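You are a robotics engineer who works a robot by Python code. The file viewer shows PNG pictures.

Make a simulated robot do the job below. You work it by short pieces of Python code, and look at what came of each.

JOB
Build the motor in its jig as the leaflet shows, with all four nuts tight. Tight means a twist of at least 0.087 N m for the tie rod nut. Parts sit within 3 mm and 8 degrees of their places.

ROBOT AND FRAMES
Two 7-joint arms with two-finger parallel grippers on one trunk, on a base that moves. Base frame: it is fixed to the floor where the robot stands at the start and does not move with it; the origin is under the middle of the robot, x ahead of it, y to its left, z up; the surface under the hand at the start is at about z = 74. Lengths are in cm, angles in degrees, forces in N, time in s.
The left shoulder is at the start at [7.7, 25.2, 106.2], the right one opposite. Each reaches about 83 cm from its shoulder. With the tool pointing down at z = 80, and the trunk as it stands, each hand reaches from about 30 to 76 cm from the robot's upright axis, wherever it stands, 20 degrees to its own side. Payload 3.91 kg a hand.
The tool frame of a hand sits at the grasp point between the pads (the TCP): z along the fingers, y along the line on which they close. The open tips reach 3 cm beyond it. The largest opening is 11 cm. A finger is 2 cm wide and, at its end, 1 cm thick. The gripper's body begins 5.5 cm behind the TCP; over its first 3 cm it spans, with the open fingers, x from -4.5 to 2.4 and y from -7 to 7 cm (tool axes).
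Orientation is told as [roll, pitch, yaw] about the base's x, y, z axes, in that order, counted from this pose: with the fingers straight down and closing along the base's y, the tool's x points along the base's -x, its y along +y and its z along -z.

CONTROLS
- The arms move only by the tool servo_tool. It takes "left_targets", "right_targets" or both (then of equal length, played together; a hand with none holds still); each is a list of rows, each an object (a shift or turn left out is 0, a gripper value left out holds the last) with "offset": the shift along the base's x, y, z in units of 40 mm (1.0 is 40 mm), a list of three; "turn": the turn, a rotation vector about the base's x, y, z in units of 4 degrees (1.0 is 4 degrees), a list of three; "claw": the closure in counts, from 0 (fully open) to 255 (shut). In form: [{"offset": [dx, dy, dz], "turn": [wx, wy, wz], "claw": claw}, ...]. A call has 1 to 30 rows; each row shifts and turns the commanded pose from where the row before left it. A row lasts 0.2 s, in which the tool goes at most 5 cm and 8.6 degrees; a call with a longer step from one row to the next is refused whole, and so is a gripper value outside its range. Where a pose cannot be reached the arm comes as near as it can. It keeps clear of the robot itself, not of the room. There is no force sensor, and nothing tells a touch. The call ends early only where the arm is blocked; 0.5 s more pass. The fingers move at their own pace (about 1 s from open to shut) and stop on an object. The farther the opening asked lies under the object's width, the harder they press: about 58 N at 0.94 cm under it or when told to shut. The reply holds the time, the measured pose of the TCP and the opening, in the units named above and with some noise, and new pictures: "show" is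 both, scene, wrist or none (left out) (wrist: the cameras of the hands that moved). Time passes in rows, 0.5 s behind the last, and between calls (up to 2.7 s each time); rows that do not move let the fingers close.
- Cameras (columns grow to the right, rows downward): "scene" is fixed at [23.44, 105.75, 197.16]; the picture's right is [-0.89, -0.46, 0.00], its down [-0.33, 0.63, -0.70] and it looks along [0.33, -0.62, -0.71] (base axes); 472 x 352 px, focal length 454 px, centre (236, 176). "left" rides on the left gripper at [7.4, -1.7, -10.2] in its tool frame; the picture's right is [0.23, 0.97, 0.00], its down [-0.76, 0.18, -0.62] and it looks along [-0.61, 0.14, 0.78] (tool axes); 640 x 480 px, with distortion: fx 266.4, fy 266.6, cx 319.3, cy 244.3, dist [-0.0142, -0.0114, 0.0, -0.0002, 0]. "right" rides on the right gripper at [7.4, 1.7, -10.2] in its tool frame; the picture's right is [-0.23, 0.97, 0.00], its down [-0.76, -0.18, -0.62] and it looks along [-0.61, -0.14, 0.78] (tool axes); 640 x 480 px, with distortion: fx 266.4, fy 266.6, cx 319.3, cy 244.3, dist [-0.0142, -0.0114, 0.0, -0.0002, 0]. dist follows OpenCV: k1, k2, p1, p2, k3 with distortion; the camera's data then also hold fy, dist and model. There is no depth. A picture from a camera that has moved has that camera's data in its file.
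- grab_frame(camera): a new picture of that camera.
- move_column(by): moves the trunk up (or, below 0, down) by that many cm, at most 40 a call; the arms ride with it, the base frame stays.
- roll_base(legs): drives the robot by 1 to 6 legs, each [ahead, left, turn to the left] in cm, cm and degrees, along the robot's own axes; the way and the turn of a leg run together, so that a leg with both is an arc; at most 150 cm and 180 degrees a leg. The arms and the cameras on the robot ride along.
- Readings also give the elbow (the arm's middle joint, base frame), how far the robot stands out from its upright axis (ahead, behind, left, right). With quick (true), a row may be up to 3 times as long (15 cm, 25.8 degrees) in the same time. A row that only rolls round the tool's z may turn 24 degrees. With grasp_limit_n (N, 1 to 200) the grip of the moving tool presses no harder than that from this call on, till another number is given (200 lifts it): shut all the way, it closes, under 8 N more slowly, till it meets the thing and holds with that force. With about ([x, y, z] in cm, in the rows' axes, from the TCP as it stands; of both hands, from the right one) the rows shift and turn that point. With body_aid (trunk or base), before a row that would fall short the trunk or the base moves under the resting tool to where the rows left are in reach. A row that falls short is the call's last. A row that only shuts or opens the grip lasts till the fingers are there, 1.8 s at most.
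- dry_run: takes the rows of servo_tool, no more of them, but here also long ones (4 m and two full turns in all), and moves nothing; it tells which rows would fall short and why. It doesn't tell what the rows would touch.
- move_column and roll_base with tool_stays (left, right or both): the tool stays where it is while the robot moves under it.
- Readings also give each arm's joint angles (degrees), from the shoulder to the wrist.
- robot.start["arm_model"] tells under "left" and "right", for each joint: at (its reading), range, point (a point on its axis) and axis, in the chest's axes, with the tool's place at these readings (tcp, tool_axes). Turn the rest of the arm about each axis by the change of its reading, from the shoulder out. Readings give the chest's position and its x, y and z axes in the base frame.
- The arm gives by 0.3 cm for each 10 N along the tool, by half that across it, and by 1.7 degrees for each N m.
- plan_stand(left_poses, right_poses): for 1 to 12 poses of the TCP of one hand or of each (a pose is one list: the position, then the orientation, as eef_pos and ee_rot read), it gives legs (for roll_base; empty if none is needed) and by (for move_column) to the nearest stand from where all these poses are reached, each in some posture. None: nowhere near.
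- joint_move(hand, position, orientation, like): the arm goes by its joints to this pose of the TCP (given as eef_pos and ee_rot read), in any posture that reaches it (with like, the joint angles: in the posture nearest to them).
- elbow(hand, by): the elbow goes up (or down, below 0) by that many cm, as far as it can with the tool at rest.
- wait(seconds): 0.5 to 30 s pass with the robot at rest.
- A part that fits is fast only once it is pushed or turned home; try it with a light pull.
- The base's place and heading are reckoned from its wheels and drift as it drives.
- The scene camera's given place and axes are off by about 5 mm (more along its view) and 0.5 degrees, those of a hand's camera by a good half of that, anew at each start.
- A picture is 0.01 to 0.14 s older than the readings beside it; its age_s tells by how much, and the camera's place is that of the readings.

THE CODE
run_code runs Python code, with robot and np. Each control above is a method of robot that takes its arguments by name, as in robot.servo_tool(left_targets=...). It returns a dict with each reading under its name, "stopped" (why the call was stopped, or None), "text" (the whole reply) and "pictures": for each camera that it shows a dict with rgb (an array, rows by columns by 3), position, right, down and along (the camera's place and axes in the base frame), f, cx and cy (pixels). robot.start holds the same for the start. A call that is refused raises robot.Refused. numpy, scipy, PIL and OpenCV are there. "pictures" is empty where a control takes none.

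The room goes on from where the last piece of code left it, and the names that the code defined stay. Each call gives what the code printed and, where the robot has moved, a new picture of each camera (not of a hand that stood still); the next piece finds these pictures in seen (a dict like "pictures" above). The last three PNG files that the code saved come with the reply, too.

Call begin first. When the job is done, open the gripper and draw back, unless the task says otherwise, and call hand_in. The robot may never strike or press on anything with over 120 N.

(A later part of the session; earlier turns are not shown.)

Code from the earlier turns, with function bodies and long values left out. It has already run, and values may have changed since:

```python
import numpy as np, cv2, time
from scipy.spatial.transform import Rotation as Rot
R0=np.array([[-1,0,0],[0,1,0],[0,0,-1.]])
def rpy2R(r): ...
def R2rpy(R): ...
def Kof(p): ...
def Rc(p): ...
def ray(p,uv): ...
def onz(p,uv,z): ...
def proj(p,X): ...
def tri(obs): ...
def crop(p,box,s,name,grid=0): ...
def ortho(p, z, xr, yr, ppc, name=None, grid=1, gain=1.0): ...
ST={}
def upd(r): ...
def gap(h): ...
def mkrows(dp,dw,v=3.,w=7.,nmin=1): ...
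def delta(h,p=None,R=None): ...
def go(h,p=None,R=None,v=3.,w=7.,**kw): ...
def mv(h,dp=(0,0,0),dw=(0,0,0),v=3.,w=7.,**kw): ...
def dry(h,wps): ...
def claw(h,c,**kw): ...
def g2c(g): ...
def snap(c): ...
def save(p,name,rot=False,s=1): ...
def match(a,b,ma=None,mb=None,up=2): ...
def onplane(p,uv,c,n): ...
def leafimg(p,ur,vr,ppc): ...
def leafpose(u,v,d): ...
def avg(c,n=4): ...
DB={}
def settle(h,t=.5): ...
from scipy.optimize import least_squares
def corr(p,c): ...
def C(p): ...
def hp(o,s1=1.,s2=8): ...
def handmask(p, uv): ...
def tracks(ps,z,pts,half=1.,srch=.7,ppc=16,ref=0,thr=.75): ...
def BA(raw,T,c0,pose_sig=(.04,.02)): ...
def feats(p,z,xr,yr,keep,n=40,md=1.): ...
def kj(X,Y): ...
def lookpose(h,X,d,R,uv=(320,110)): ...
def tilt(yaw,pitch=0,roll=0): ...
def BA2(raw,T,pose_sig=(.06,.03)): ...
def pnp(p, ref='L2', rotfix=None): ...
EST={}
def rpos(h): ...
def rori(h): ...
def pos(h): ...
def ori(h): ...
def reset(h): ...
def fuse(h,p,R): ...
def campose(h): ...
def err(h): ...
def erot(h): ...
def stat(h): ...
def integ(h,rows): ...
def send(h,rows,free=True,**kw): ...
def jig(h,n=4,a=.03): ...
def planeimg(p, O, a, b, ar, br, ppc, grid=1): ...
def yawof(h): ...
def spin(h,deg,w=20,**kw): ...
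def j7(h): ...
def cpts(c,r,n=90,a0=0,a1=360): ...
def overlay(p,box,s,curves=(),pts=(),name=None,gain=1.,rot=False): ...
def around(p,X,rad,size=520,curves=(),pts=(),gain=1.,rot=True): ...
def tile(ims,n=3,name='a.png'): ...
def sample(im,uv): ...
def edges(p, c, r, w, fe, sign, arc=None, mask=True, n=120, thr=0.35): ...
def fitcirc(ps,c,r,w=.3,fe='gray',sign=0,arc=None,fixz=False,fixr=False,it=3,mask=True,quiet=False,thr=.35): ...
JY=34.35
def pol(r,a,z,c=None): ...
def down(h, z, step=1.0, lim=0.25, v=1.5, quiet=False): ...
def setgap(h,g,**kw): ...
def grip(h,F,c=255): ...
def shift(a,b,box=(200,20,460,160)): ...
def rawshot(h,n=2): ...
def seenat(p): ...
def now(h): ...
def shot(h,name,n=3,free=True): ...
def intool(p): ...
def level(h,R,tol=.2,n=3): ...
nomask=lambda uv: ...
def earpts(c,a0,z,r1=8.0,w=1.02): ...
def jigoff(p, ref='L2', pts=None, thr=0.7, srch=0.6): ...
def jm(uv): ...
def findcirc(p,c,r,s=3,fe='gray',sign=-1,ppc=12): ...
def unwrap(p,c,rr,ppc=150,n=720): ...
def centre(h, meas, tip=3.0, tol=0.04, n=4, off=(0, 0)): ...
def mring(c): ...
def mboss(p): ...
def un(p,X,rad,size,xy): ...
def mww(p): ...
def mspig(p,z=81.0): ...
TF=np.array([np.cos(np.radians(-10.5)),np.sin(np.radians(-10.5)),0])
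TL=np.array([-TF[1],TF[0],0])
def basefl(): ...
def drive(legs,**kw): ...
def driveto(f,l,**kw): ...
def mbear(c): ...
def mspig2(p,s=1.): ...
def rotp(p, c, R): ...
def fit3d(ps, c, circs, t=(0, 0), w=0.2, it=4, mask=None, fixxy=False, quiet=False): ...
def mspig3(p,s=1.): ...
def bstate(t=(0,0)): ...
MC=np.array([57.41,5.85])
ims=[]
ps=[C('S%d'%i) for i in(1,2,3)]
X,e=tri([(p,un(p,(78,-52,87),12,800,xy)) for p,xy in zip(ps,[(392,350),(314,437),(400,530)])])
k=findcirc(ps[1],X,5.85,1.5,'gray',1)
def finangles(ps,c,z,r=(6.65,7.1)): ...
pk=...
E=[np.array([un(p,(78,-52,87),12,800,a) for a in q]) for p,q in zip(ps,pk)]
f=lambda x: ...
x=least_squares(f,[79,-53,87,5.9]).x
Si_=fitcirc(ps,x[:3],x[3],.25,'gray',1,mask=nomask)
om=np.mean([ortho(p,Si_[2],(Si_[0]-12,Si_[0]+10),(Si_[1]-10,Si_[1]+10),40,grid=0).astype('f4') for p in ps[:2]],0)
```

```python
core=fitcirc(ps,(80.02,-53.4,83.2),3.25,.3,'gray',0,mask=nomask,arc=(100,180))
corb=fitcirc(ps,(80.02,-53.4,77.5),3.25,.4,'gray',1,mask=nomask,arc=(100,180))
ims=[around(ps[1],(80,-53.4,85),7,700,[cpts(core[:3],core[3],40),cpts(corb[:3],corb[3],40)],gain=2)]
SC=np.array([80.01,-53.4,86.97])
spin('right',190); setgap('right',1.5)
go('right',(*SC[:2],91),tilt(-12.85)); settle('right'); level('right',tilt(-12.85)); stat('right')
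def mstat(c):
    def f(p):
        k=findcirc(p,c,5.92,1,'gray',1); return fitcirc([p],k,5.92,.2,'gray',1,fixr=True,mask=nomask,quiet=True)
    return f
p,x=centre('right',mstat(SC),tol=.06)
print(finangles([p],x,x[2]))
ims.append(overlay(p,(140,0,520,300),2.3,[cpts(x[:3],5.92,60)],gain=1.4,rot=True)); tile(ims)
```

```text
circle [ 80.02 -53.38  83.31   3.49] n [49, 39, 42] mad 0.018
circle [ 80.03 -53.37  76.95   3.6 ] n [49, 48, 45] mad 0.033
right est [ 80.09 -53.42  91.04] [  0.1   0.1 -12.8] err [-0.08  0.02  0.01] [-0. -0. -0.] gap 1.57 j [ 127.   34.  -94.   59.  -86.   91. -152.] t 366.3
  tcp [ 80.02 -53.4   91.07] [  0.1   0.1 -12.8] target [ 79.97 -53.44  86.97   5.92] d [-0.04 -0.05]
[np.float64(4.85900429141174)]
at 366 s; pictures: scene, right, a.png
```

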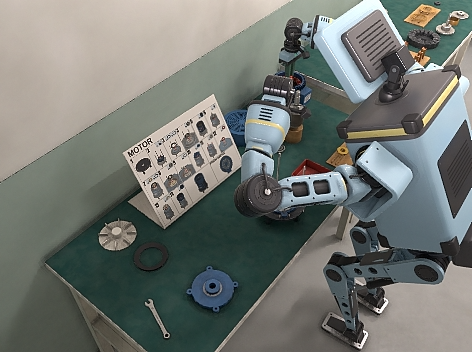

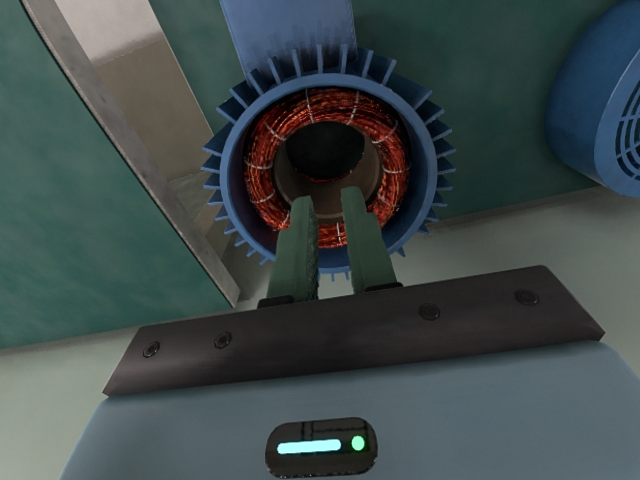

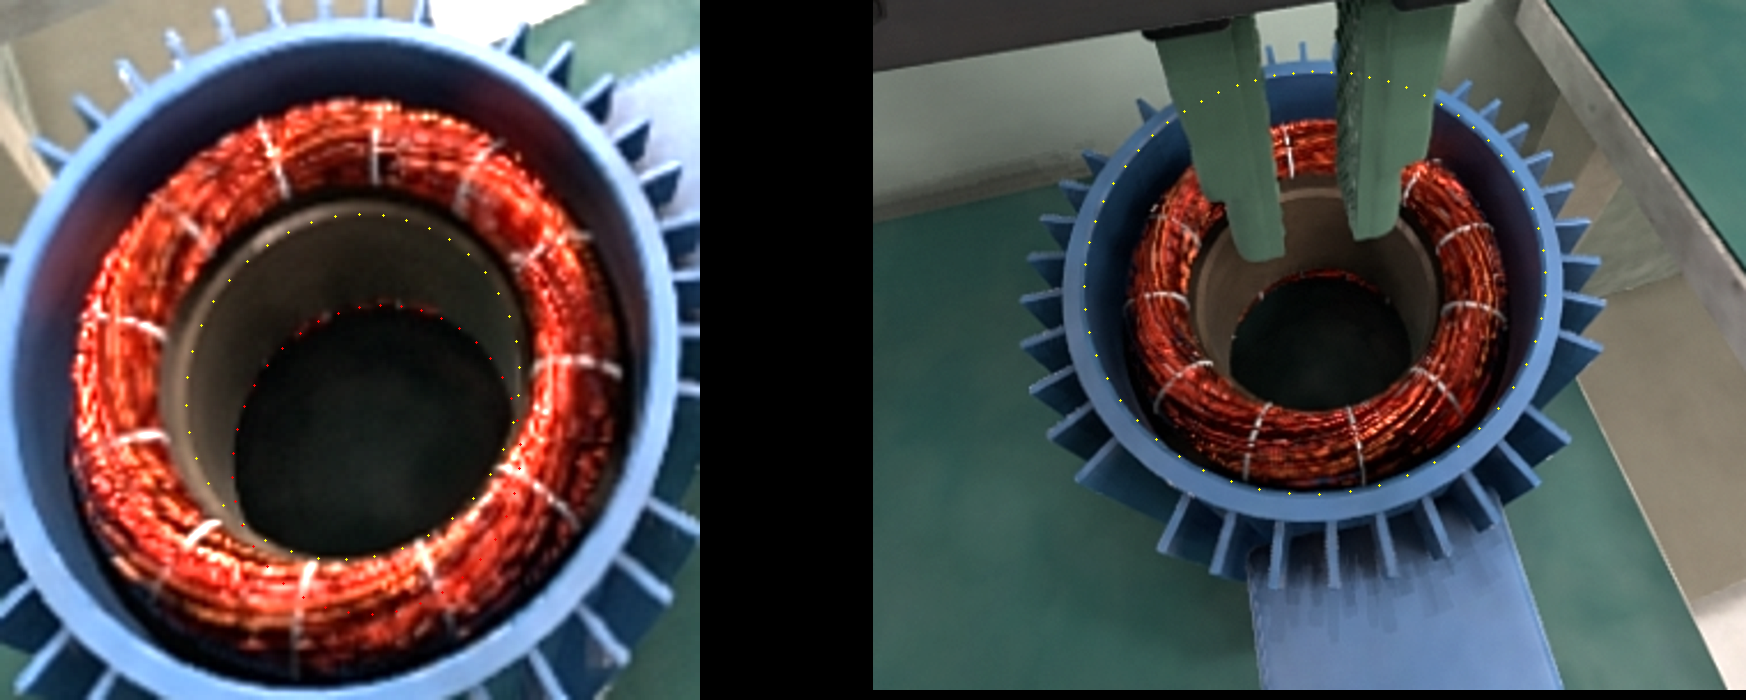

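```python
down('right',82.2,step=3,lim=.25)
claw('right',0); settle('right',1); print('gap',gap('right')); stat('right')
p0=shot('right','sg0'); 
def hstat(p,z=4.8,t=(0,0),quiet=False): return fit3d([intool(p)],(0,0,z),[(5.92,0,'gray',1),(6.41,0,'gray',-1)],t=t,w=.2,quiet=quiet,mask=lambda uv:uv[:,1]<262+(uv[:,0]<540)*(540-uv[:,0])*.14)
h0=hstat(p0)
send('right',mkrows((0,0,.8),(0,0,0),v=.2),free=False); settle('right',1); stat('right')
p1=shot('right','sg1',free=False); h1=hstat(p1)
settle('right',5); p2=shot('right','sg2',free=False); h2=hstat(p2); print(gap('right'))
```

```text
z 88.05 [-0.    0.03  0.13] [-0.  -0.   0.1]
z 85.05 [0.07 0.07 0.01] [-0.  -0.1  0.1]
z 82.20 [-0.07 -0.03  0.05] [-0.  -0.   0.1]
gap 3.75
right est [ 80.05 -53.41  82.2 ] [  0.1   0.1 -12.8] err [-0.17 -0.01  0.23] [ 0.1 -0.2  0.1] gap 3.75 j [ 120.   34.  -95.   59.  -88.   84. -152.] t 375.6
fit3d [-0.   -0.01  4.79  0.03  0.43] n 96 mad 0.018
right est [ 80.05 -53.41  83.  ] [  0.1   0.1 -12.8] err [-0.17 -0.01 -0.57] [ 0.1 -0.1  0.1] gap 3.75 j [ 120.   34.  -95.   59.  -88.   84. -152.] t 379.0
fit3d [-0.01 -0.01  4.78  0.05  0.57] n 95 mad 0.022
fit3d [-0.02 -0.02  4.78  0.2   0.35] n 96 mad 0.025
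3.75
at 385 s; pictures: scene, right
```

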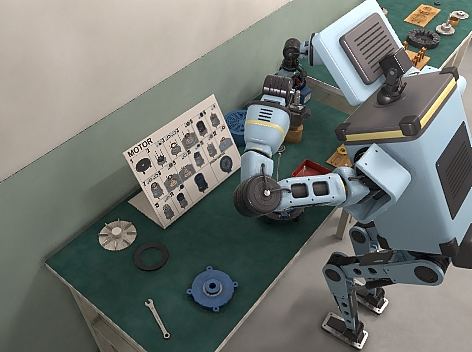

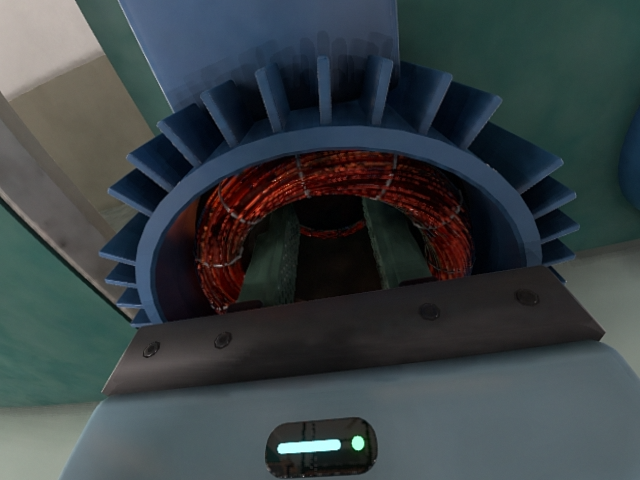

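```python
for i in range(5):
    send('right',mkrows((0,0,.25),(0,0,0),v=.25),free=False); p=shot('right','sg3',free=False)
    print('cmd %.2f'%pos('right')[2],p['tcp'],R2rpy(p['R']),gap('right'),hstat(p,quiet=True))
settle('right',4); p=shot('right','sg4',free=False); hstat(p)
```

```text
cmd 83.25 [ 79.94 -53.37  82.35] [  0.19   0.2  -12.64] 3.75 [-0.02 -0.01  4.78  0.09  0.5 ]
cmd 83.50 [ 79.94 -53.37  82.36] [  0.18   0.21 -12.64] 3.75 [-0.02 -0.01  4.78  0.08  0.39]
cmd 83.75 [ 79.94 -53.37  82.36] [  0.13   0.21 -12.64] 3.75 [-0.02 -0.02  4.77  0.13  0.51]
cmd 84.00 [ 79.92 -53.35  82.32] [  0.13   0.33 -12.75] 3.75 [ 0.02  0.02  4.86 -0.3  -1.47]
cmd 84.25 [ 79.89 -53.45  82.33] [  0.12   0.38 -13.04] 3.75 [ 0.01  0.02  4.86 -0.27 -1.57]
fit3d [ 0.01  0.02  4.85 -0.37 -1.61] n 97 mad 0.013
at 400 s; pictures: scene
```

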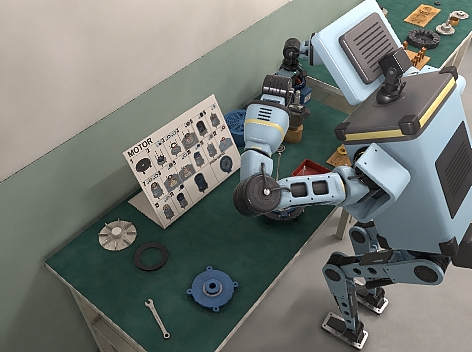

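```python
a=DB['sg0']['rgb'];b=DB['sg4']['rgb']
g=lambda x:np.clip(cv2.cvtColor(x,cv2.COLOR_RGB2GRAY)*2.5,0,255).astype('u1')
save(np.dstack([g(a),g(b),g(b)])[:340],'a.png',s=2)
r=upd(robot.wait(seconds=.5)); print(r['text'])
print(robot.dry_run(right_targets=[dict(offset=[0,0,.5])])['text'])
```

```text
t: 402.3
left_eef_pos: [60.68, 9.55, 107.74]
left_ee_rot: [0.1, 0.1, 10.3]
left_finger_gap: 5.99
left_joint angles: [144.6, 62.6, -73.5, 125.0, -58.7, 112.4, -89.7]
left_elbow: [53.01, 36.83, 113.69]
right_eef_pos: [79.87, -53.52, 82.32]
right_ee_rot: [0.1, 0.4, -12.6]
right_finger_gap: 3.75
right_joint angles: [120.0, 34.2, -94.5, 59.9, -88.6, 84.2, -151.6]
right_elbow: [49.61, -58.8, 104.61]
trunk travel left (down, up): [-32.6, 18.9]
robot x, y, heading: [20.49, -11.86, -9.7]
stands out: [71.0, 31.0, 60.3, 48.2]
chest position: [26.53, -13.04, 107.06]
chest axes: [[0.8313, -0.1424, -0.5372], [0.1697, 0.9855, 0.0013], [0.5292, -0.0922, 0.8434]]
every row is in reach
at 402 s; pictures: scene, a.png
```

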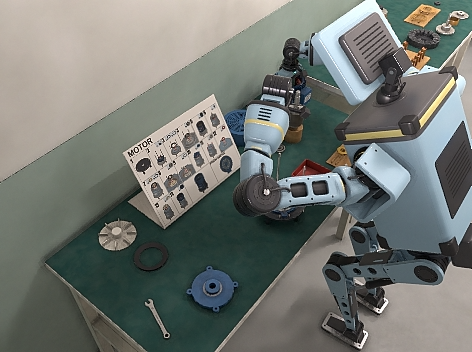

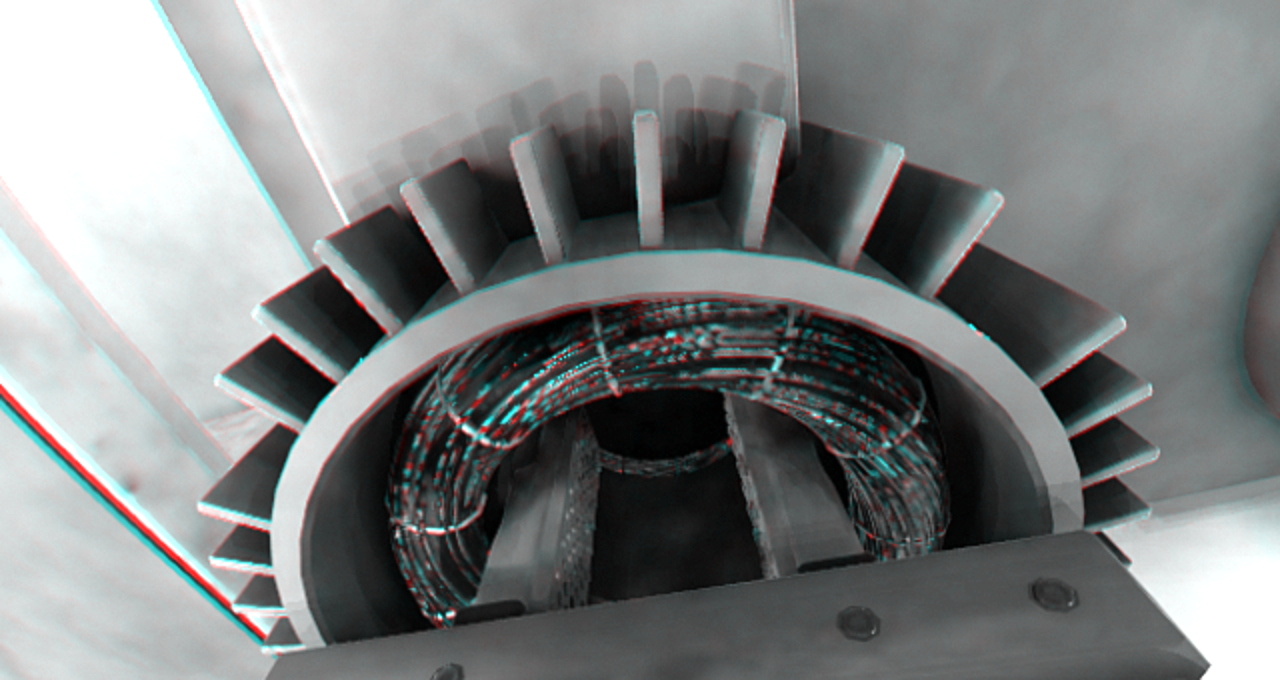

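```python
r=upd(robot.servo_tool(right_targets=[dict(offset=[0,0,.1])]*8)); print(r['text'][:600])
reset('right'); p=shot('right','sg5',free=False); hstat(p)
```

```text
t: 407.0
left_eef_pos: [60.7, 9.51, 107.73]
left_ee_rot: [0.1, 0.1, 10.3]
left_finger_gap: 5.99
left_joint angles: [144.6, 62.6, -73.5, 125.0, -58.7, 112.4, -89.7]
left_elbow: [53.01, 36.83, 113.69]
right_eef_pos: [80.04, -53.63, 85.27]
right_ee_rot: [0.1, 0.0, -12.7]
right_finger_gap: 3.75
right_joint angles: [122.5, 34.9, -93.5, 61.3, -88.4, 86.9, -150.9]
right_elbow: [49.4, -59.39, 105.94]
right joints allow a turn about the tool's z of: [320.0, -20.0]
trunk travel left (down, up): [-32.6, 18.9]
robot x, y, heading: [20.48, -11.86, -9.7]
stands out: [70.8, 30.9, 60.3, 48.6]
chest position: 
fit3d [-0.04 -0.02  4.75  0.02  0.46] n 96 mad 0.023
at 407 s; pictures: scene, right
```

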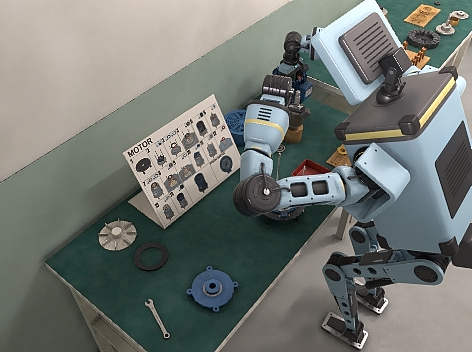

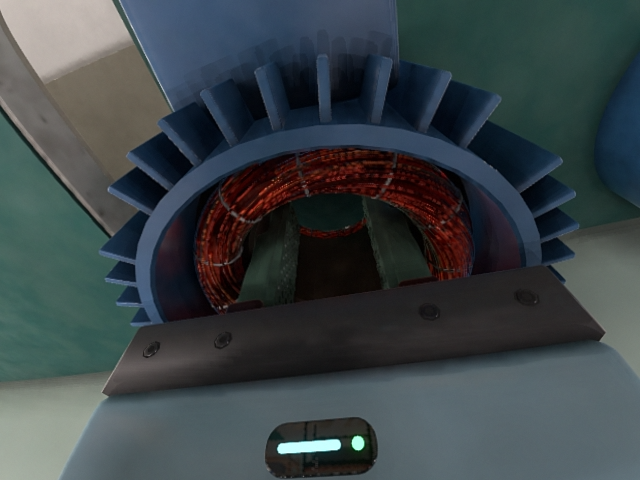

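```python
settle('right',10); p=shot('right','sg6',free=False); hstat(p); print(p['tcp'],shift(DB['sg5'],DB['sg6'],(200,50,450,200)))
reset('right')
for d in [(0,0,-1),(0,0,-.3),(0,0,.3),(0,0,1),(-.3,0,0),(0,.3,0),(-2,0,0),(0,0,0)]:
    t=ST['t']; send('right',mkrows(d,(0,0,0),v=1),free=False); print(d,err('right'),erot('right').round(1),round(ST['t']-t,1))
p=shot('right','sg7',free=False); print(shift(DB['sg5'],DB['sg7'],(200,50,450,200)))
```

```text
fit3d [-0.02  0.02  4.9   0.28 -2.51] n 95 mad 0.022
[ 80.   -53.58  85.22] [-0.12 -0.98]
(0, 0, -1) [-0.19  0.04 -0.09] [-0.1  0.   0.3] 2.1
(0, 0, -0.3) [-0.15 -0.08 -0.01] [-0.  -0.   0.2] 1.3
(0, 0, 0.3) [-0.01  0.03  0.02] [ 0.1 -0.1 -0.3] 1.6
(0, 0, 1) [-0.04 -0.08 -0.05] [ 0.2  0.2 -0. ] 1.5
(-0.3, 0, 0) [0.09 0.1  0.1 ] [-0.2 -0.1  0. ] 1.2
(0, 0.3, 0) [-0.05  0.08  0.07] [0.1 0.1 0.3] 1.3
(-2, 0, 0) [-0.1   0.13  0.02] [-0.1  0.   0. ] 1.7
(0, 0, 0) [-0.07  0.15  0.04] [0.2 0.1 0.3] 1.9
[-0.3  -2.19]
at 432 s; pictures: scene, right
```

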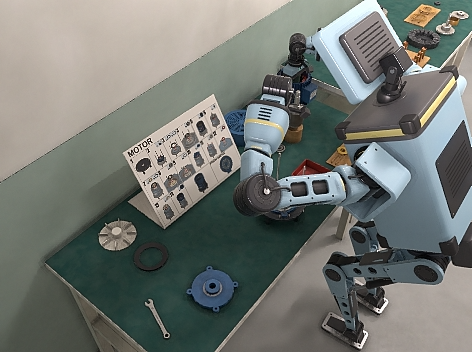

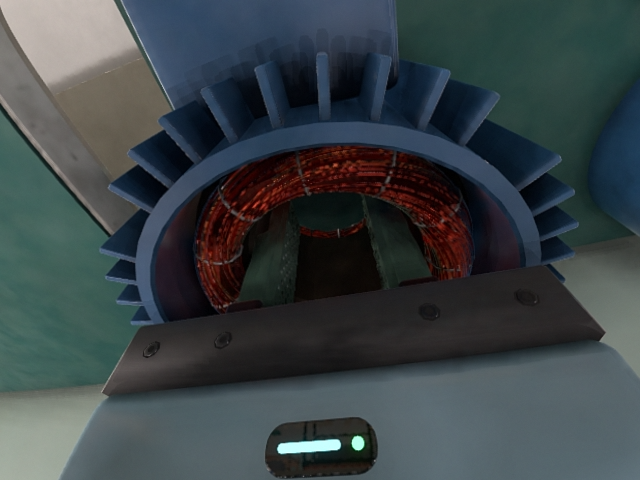

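```python
def fl(f,l,z): return f*TF+l*TL+np.array([0,0,z])
def hs2(p,quiet=False):
    q=intool(p); m=lambda uv:uv[:,1]<258+(uv[:,0]<540)*(540-uv[:,0])*.14
    return fitcirc([q],(0,0,4.7),5.92,.25,'gray',1,fixr=True,mask=m,quiet=quiet)
for n in('sg0','sg5','sg7'): hs2(C(n))
go('right',fl(76,-37,100),v=2.5); go('right',fl(68,-36,107),tilt(-10.65),v=2.5); stat('right')
p=shot('right','sg8',free=False); h=hs2(p)
if h[2]>4.3:
    driveto(8,20); stat('right'); p=shot('right','sg9',free=False); h=hs2(p)
```

```text
circle [-0.06  0.04  4.84  5.92] n [48] mad 0.01
circle [-0.1   0.04  4.8   5.92] n [49] mad 0.008
circle [-0.14  0.04  4.75  5.92] n [50] mad 0.007
big error [-0.06 -0.04  0.47] [ 0.28 -0.15  0.05]
right est [ 60.27 -47.81 107.25] [  0.2  -0.1 -10.6] err [-0.03 -0.02  0.22] [ 0.1 -0.1  0. ] gap 3.73 j [ 145.   56.  -84.  108.  -69.  109. -123.] t 439.3
circle [-0.14  0.04  4.75  5.92] n [50] mad 0.008
base [11.04, 17.83, -9.7] [ 7.6 19.5 -9.7] [50.6, 31.0, 60.3, 58.3]
right est [ 51.09 -18.02 105.74] [ -0.3  -0.6 -10.3] err [0. 0. 0.] [0. 0. 0.] gap 3.73 j [ 144.   56.  -84.  109.  -71.  108. -122.] t 453.1
circle [-0.16  0.04  4.73  5.92] n [50] mad 0.008
at 453 s; pictures: scene, right, left
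```

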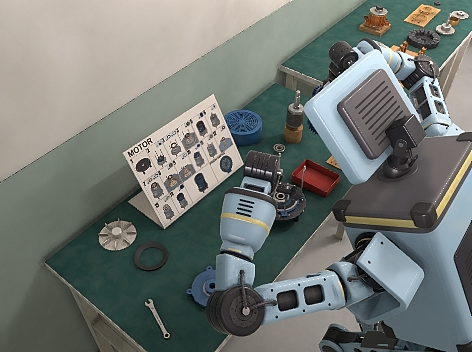

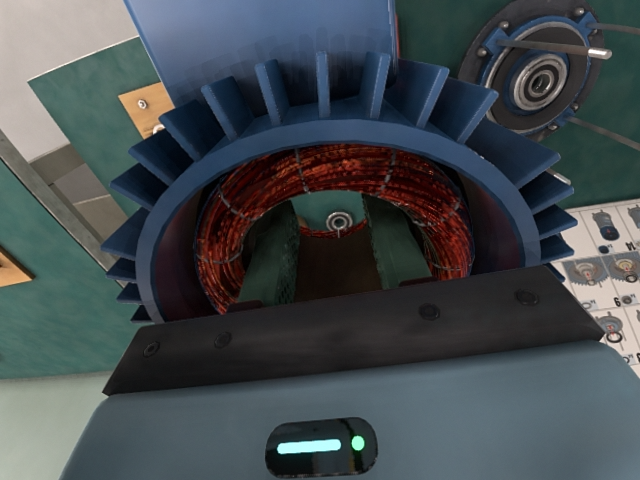

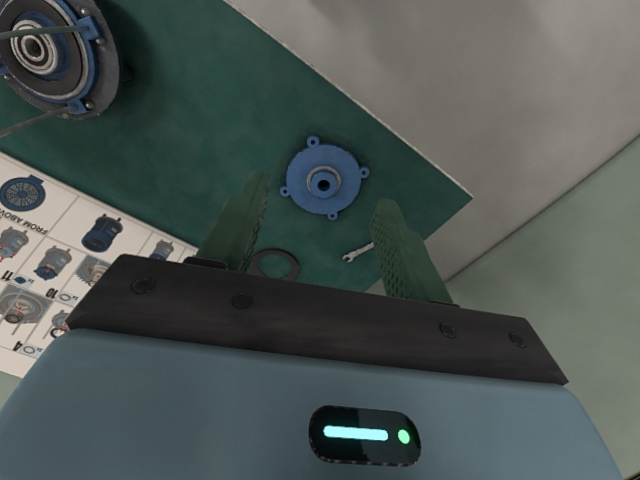

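```python
P,R=lookpose('left',(57.4,5.9,88),33,tilt(-10,0,-50),uv=(320,115)); print(P,R2rpy(R))
r=dry('left',[(P,R)])
if 'every row' in r['text']:
    go('left',P,R); settle('left'); stat('left'); pl=shot('left','sl0')
    k=findcirc(pl,(*MC,81.6),1.95,2,'gray',1); print(fitcirc([pl],k,1.95,.15,'gray',1,fixz=True,mask=nomask))
    pr=C('sg9'); k=findcirc(pr,(*MC,81.6),1.95,2,'gray',1); print(fitcirc([pr],k,1.95,.15,'gray',1,fixz=True,mask=nomask))
    x=fitcirc([pl,pr],k,1.95,.15,'gray',1,mask=nomask)
    rods=[np.array([pol(7,JY+90*i,z,x) for z in np.linspace(81,95.05,15)]) for i in range(4)]
    save(overlay(pl,(160,0,480,260),4,rods,gain=1.3,rot=True),'a.png')
```

```text
[ 60.54  22.43 102.07] [-50.   0. -10.]
every row is in reach
big error [ 0.    0.49 -0.18] [ 0.02  0.1  -0.1 ]
left est [ 60.54  22.74 101.96] [-50.    0.1 -10.1] err [ 0.    0.17 -0.07] [ 0.  0. -0.] gap 5.99 j [ 116.   55.  -69.  111.  -59.   65. -126.] t 461.0
circle [57.61  6.21 81.6   1.92] n [120] mad 0.029
[57.61  6.21 81.6   1.92]
circle [57.57  6.43 81.6   1.94] n [120] mad 0.024
[57.57  6.43 81.6   1.94]
circle [57.54  6.34 81.75  1.93] n [120, 120] mad 0.031
at 461 s; pictures: scene, left, a.png
```

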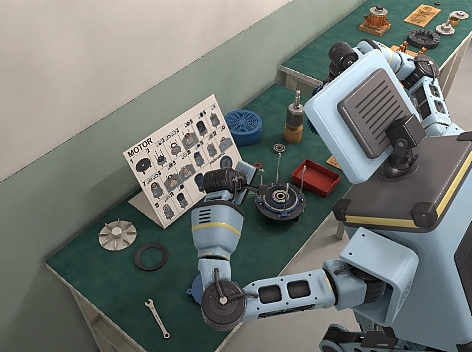

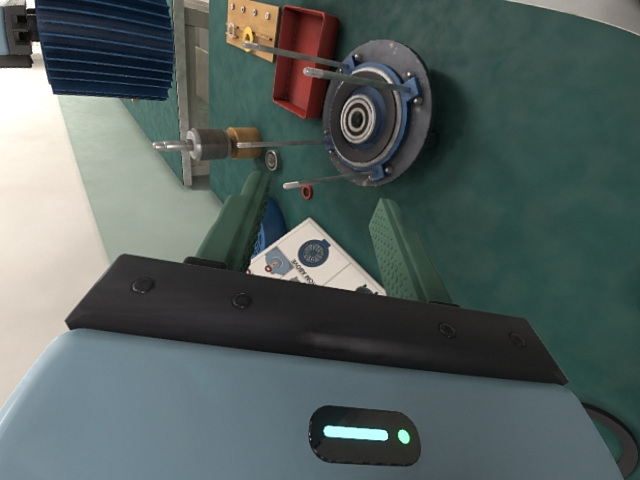

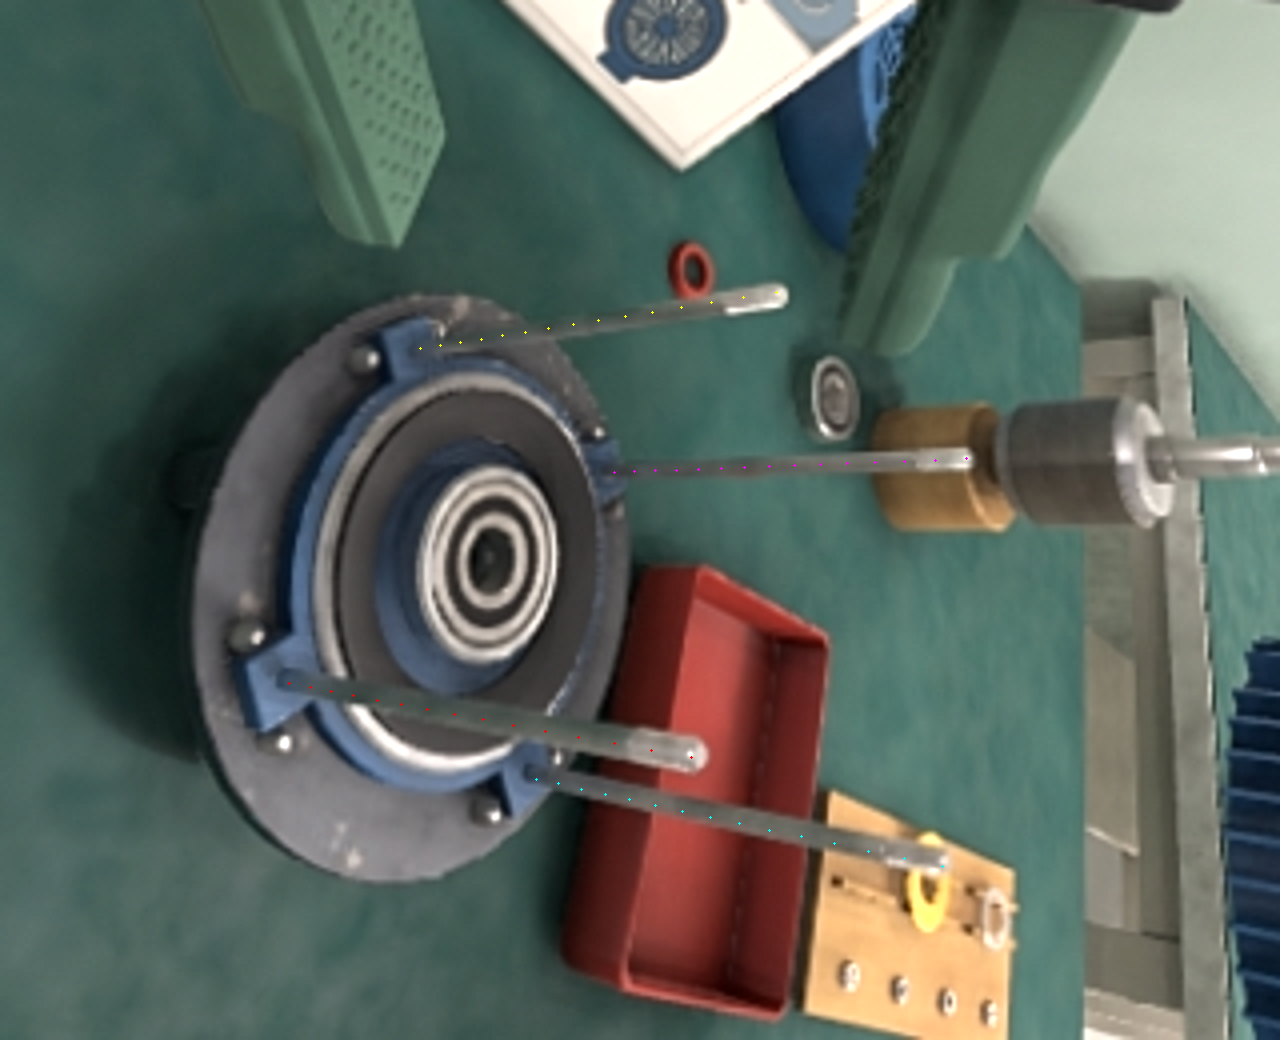

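```python
MC=np.array([57.54,6.34]); reset('right')
go('right',(*MC,106),tilt(-10.65),v=2.5); settle('right'); reset('right'); stat('right')
go('right',(*MC,104.5),tilt(-10.65),v=1); settle('right'); stat('right')
reset('left'); pl=shot('left','sl1'); pr=shot('right','sg10',free=False); h=hs2(pr)
def statmodel(c,n,yaw,fins=True):
    # c: centre of the top rim, n: lean (about x,y)
    R=Rot.from_rotvec([n[0],n[1],0],degrees=True).as_matrix(); out=[]
    for z in(0,-13):
        out.append(c+np.array([pol(7.45,yaw+9*k,z,(0,0)) for k in range(40) if k%10])@R.T)
    return out
top=pr['tcp']+pr['R']@R0.T@h[:3]; print(top)
def rodm(c): return [np.array([pol(7,JY+90*i,z,c) for z in np.linspace(81,95.05,15)]) for i in range(4)]
save(overlay(pl,(60,0,480,260),3.6,statmodel(top,(0,0),JY)+rodm(MC),gain=1.6,rot=True),'a.png')
```

```text
right est [ 57.8    6.36 106.09] [ -0.2   0.  -10.7] err [0. 0. 0.] [0. 0. 0.] gap 3.73 j [ 143.   17.  -85.   91.  -70.  100. -102.] t 467.4
right est [ 57.46   6.29 104.46] [  0.   -0.2 -10.5] err [-0.07 -0.03  0.02] [ 0.2 -0.  -0.1] gap 3.73 j [ 142.   18.  -86.   93.  -71.   99. -101.] t 469.4
circle [-0.16  0.03  4.73  5.92] n [50] mad 0.015
[ 57.23   6.41 109.17]
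at 470 s; pictures: scene, right, a.png
```

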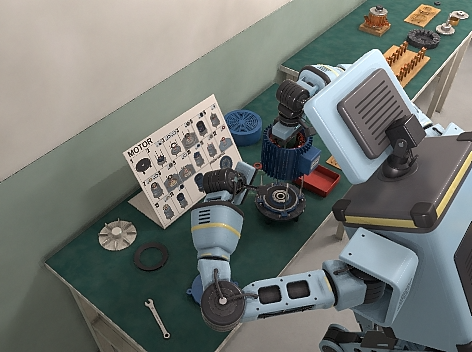

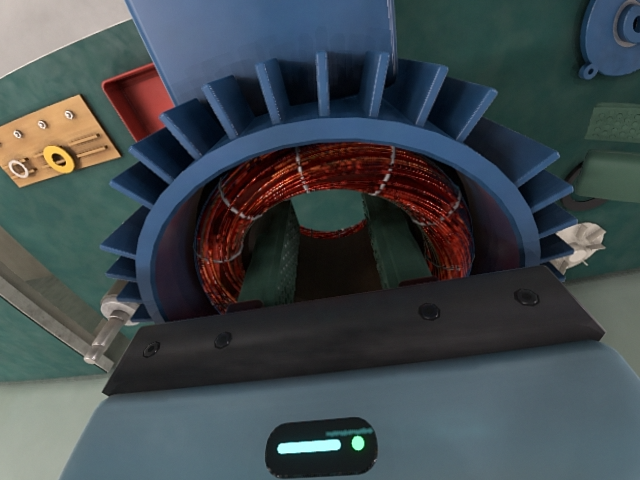

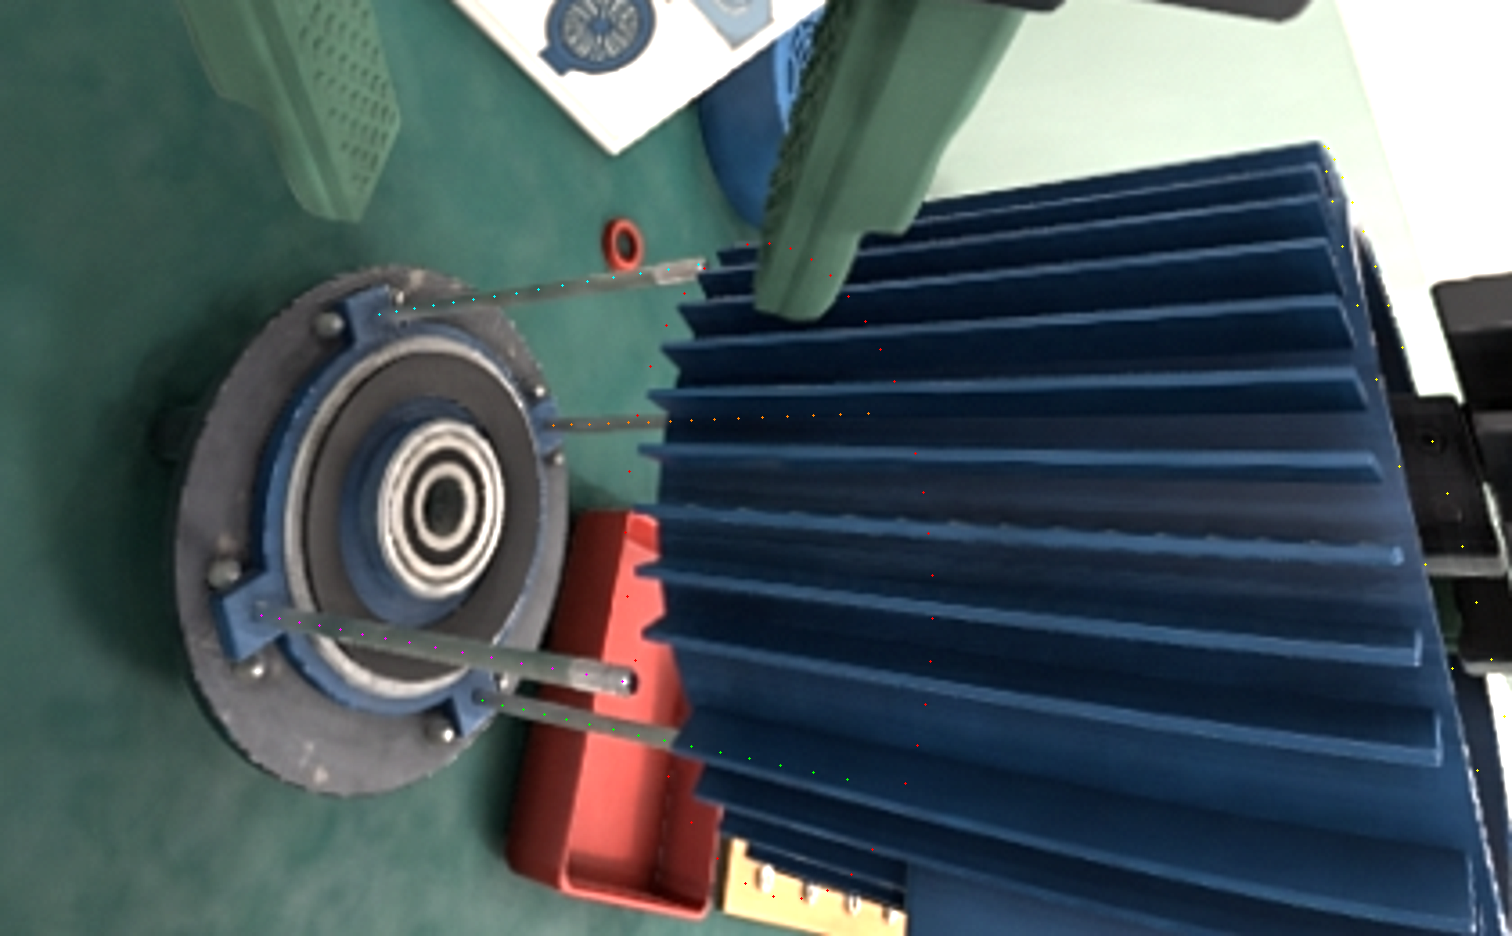

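```python
def finfit(pl,top,lean=(0,0),yaw=JY,depths=(1.5,3,5,7,9,10.5,12),kr=range(2,10)):
    # lateral offsets (along TF) of the fin edges that face the left camera, at several depths under the rim
    R=Rot.from_rotvec([lean[0],lean[1],0],degrees=True).as_matrix(); g=cv2.GaussianBlur(pl['rgb'][...,2].astype('f4'),(0,0),.7); out=[]
    for dz in depths:
        P=np.array([pol(7.45,yaw+9*k,-dz+e,(0,0)) for k in kr for e in(-.4,0,.4)])@R.T+top
        os_=np.arange(-.55,.56,.02); sc=[sample(g,proj(pl,P+o*TF)[None]).mean() for o in os_]; out.append(os_[np.argmax(sc)])
    a=np.polyfit(depths,out,1); return np.array(out),np.degrees(a[0]),a[1],a[1]+13*a[0]
def shieldc(pl):
    k=findcirc(pl,(*MC,81.65),1.95,1,'gray',1); return fitcirc([pl],k,1.94,.15,'gray',1,fixz=True,mask=nomask,quiet=True)
print(finfit(pl,top))
send('right',mkrows((.12,0,0),TL*1.45,w=.5),free=False); settle('right')
def sview():
    pl=shot('left','sl1',free=False); pr=shot('right','sg10',free=False); h=hs2(pr,True); top=pr['tcp']+pr['R']@R0.T@h[:3]
    print('tcp',pr['tcp'],R2rpy(pr['R']),'top',top,'yaw',finangles([intool(pr)],h,h[2],(6.7,7.2))[0]+R2rpy(pr['R'])[2])
    return pl,pr,top
pl,pr,top=sview(); print(finfit(pl,top),shieldc(pl))
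save(overlay(pl,(60,0,480,260),3.6,statmodel(top,(0,0),JY)+rodm(shieldc(pl)),gain=1.6,rot=True),'a.png')
```

```text
(array([0.15, 0.19, 0.25, 0.31, 0.35, 0.41, 0.47]), np.float64(1.6960267493082863), np.float64(0.10130570758405068), np.float64(0.4861219702892894))
tcp [ 57.49   6.47 104.45] [  0.11   1.3  -10.52] top [ 57.44   6.51 109.19] yaw -2.4782604693946695
(array([0.05, 0.07, 0.09, 0.11, 0.13, 0.13, 0.17]), np.float64(0.5877409125970607), np.float64(0.03680218921032106), np.float64(0.1701563721657551)) [57.59  6.15 81.65  1.92]
at 475 s; pictures: scene, a.png
```

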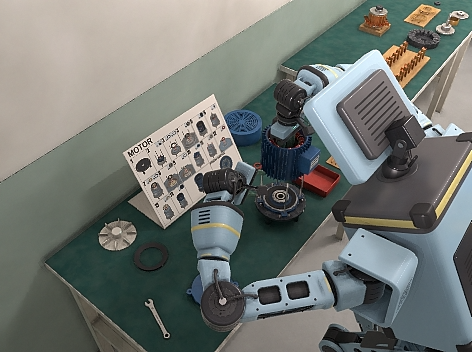

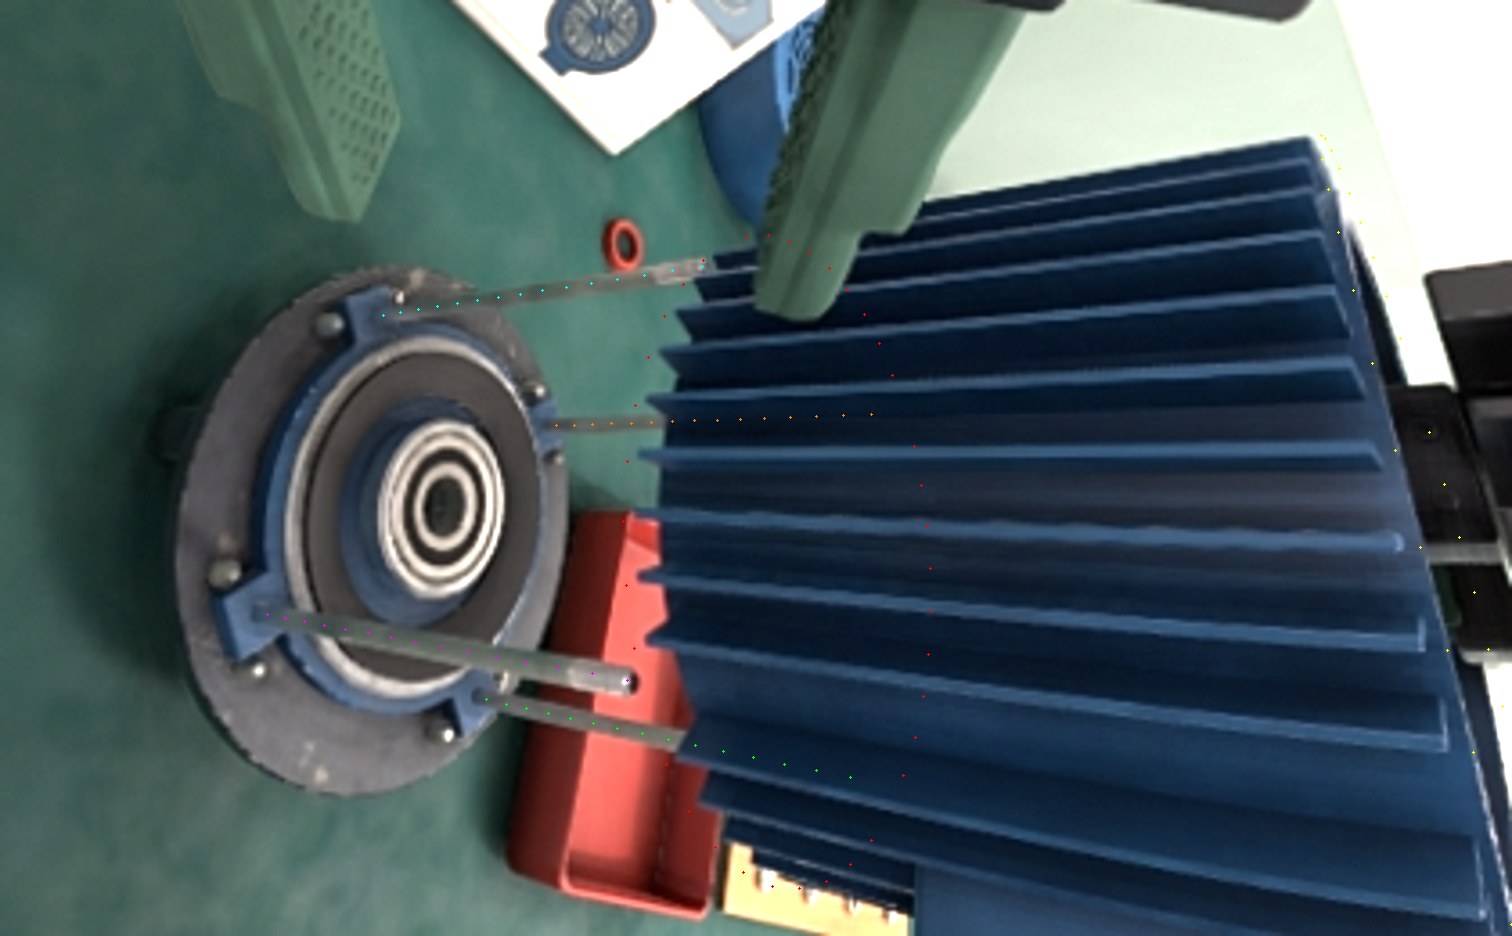

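```python
reset('right'); send('right',mkrows((0,-.15,0),TL*.4+[0,0,-.1],w=.5),free=False); settle('right')
pl,pr,top=sview(); print(finfit(pl,top))
EST['right'][0]=pr['tcp'].copy()
ok=down('right',101.5,step=.75,lim=.35,v=.75)
pl,pr,top=sview(); print(finfit(pl,top))
save(overlay(pl,(60,0,480,260),3.2,rodm(MC),gain=1.6,rot=True),'a.png')
```

```text
tcp [ 57.41   6.29 104.47] [  0.35   1.53 -10.65] top [ 57.36   6.31 109.19] yaw -2.5572718162891643
(array([0.21, 0.21, 0.21, 0.21, 0.23, 0.23, 0.25]), np.float64(0.2015879654486868), np.float64(0.19730258014073565), np.float64(0.24304143862392563))
z 103.72 [ 0.12 -0.    0.03] [-0.1 -0.1 -0.3]
z 102.97 [0.17 0.03 0.11] [-0.2 -0.1  0.1]
z 102.22 [ 0.07  0.06 -0.05] [-0.2  0.1 -0.2]
z 101.50 [-0.    0.08  0.02] [-0.5  0.1  0. ]
tcp [ 57.46   6.35 101.41] [ -0.08   1.64 -10.6 ] top [ 57.39   6.4  106.08] yaw -2.323236548296828
(array([0.11, 0.11, 0.11, 0.11, 0.13, 0.13, 0.19]), np.float64(0.33060426333584664), np.float64(0.08757623143080585), np.float64(0.1625879593432375))
at 485 s; pictures: scene, right, a.png
```

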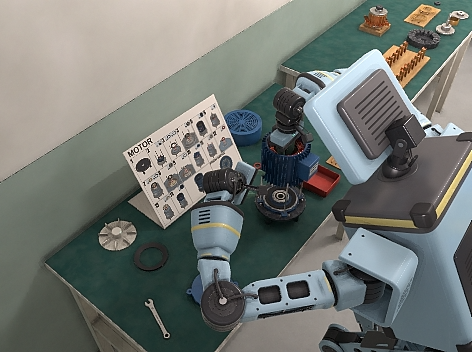

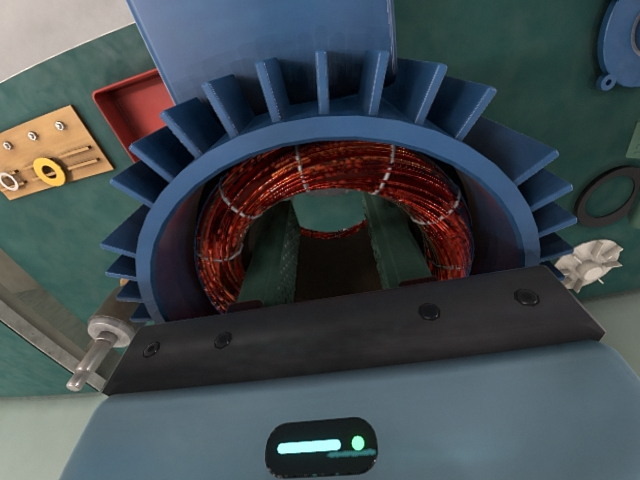

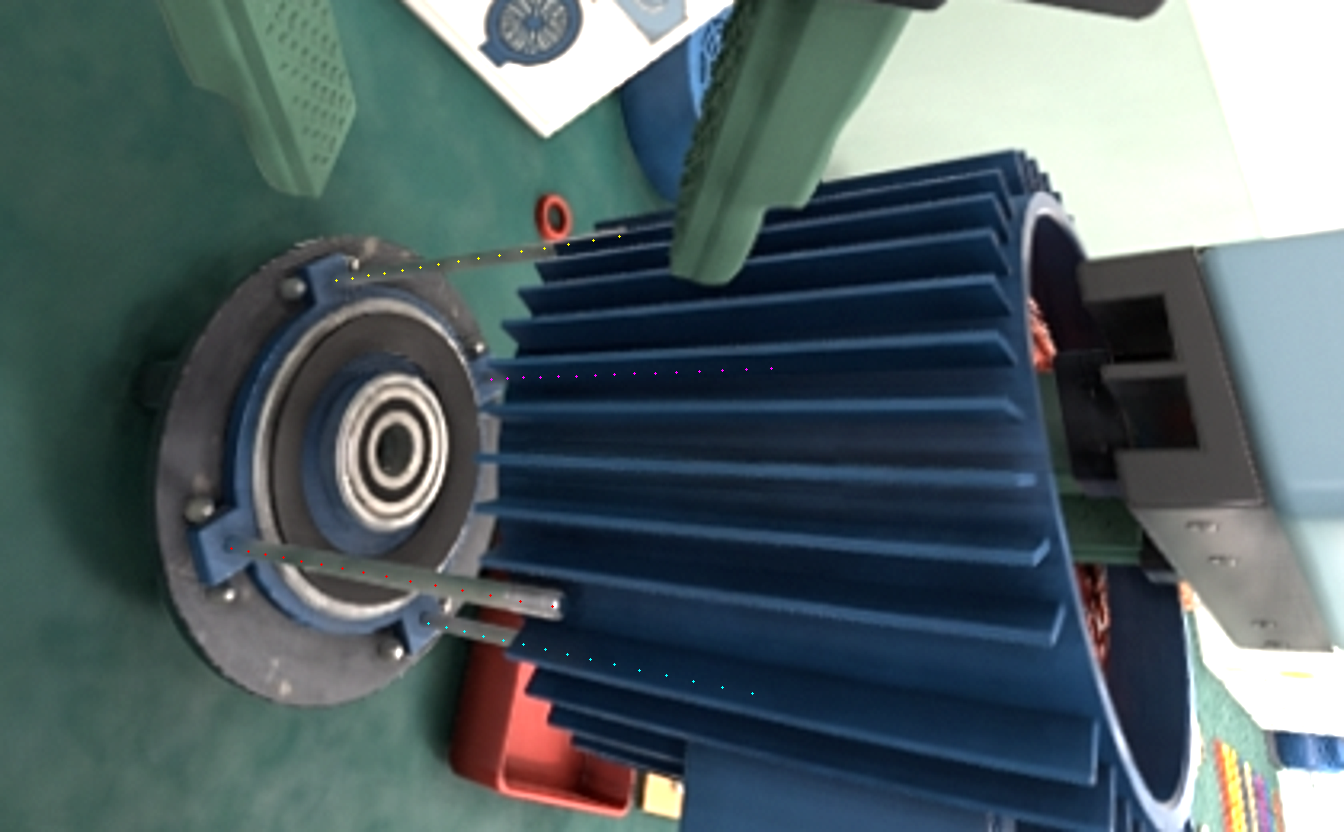

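```python
ok=down('right',90.2,step=2.3,lim=.35,v=.8)
pl,pr,top=sview(); print(finfit(pl,top))
save(overlay(pl,(200,0,480,230),4.2,rodm(MC)+statmodel(top,(0,0),JY),gain=1.6,rot=True),'a.png')
```

```text
z 99.20 [ 0.04 -0.02 -0.05] [-0.3  0.2 -0.1]
z 96.90 [-0.03 -0.03 -0.06] [-0.1  0.1  0. ]
z 94.60 [-0.03 -0.   -0.05] [-0.1  0.   0.1]
z 92.30 [-0.07 -0.01 -0.07] [-0.4 -0.  -0.2]
z 90.20 [-0.04 -0.05 -0.19] [-0.3  0.3  0.1]
tcp [57.36  6.23 90.  ] [  0.09   1.78 -10.55] top [57.31  6.27 94.68] yaw -3.405983181434075
(array([0.07, 0.07, 0.09, 0.11, 0.13, 0.13, 0.15]), np.float64(0.4560367751705851), np.float64(0.05256450351837425), np.float64(0.1560359655981241))
at 496 s; pictures: scene, right, a.png
```

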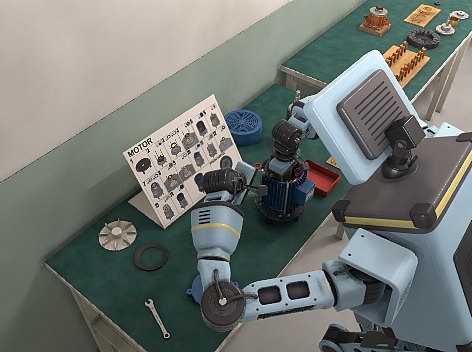

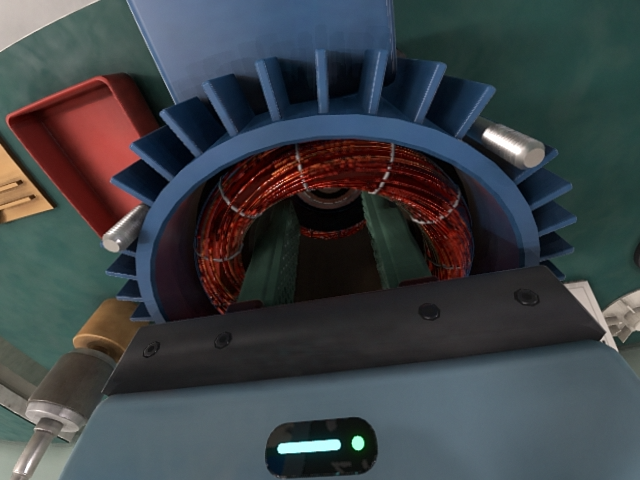

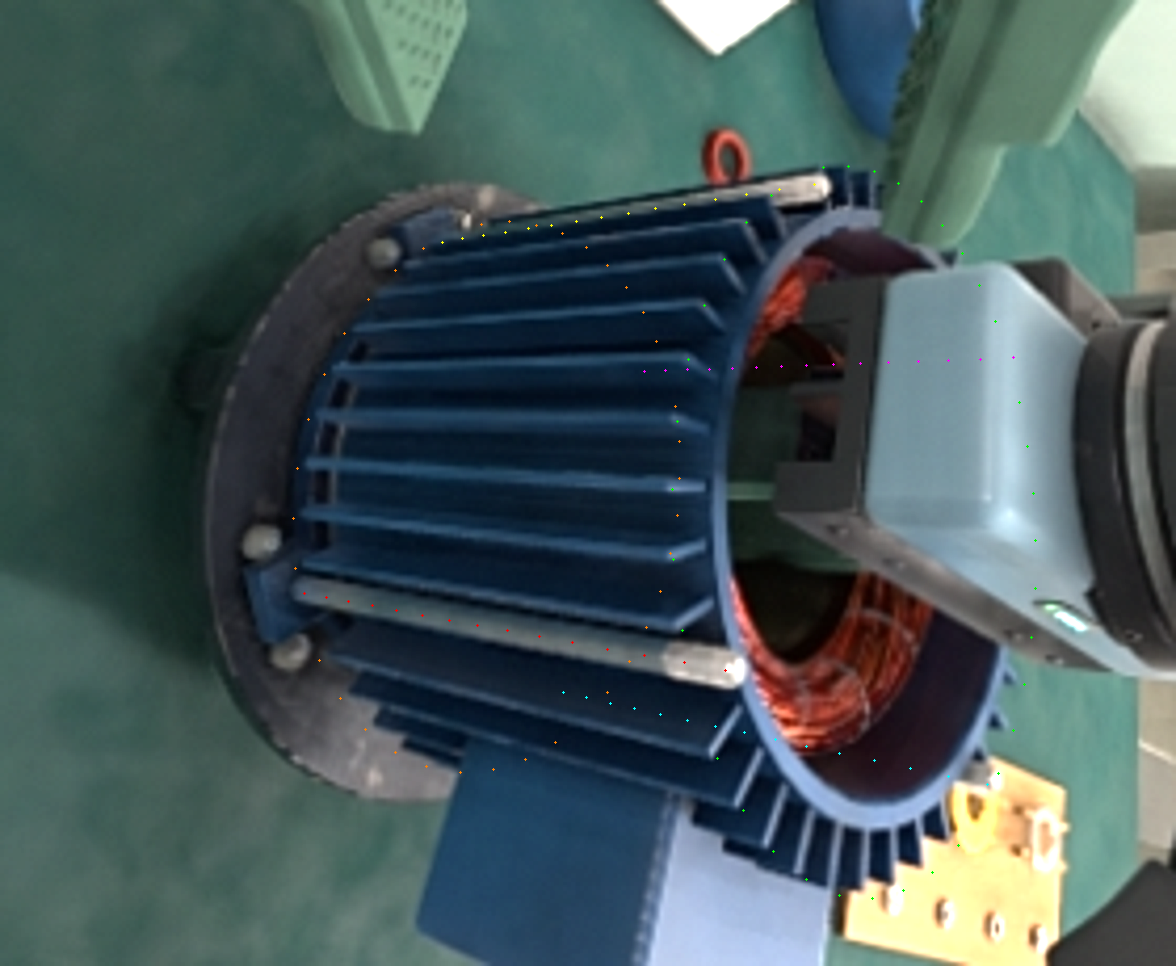

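```python
q=pr
for z in(95.0,95.15,95.3):
    a=onz(q,(535,157),z);b=onz(q,(110,244),z); d=a-b; n=np.array([d[1],-d[0],0])/np.linalg.norm(d); print(z,np.linalg.norm(d),(a+b)/2+4.95*n,np.degrees(np.arctan2(n[1],n[0])))
print(top)
save(np.hstack([crop(q,(470,100,570,200),6,None,10),crop(q,(80,180,180,280),6,None,10)]),'a.png')
```

```text
95.0 10.263282320203272 [57.69  6.23 95.  ] -10.660606430933093
95.15 9.983286430951472 [57.62  6.27 95.15] -10.66060643093312
95.3 9.703290541699694 [57.55  6.32 95.3 ] -10.66060643093312
[57.31  6.27 94.68]
at 496 s; pictures: a.png
```

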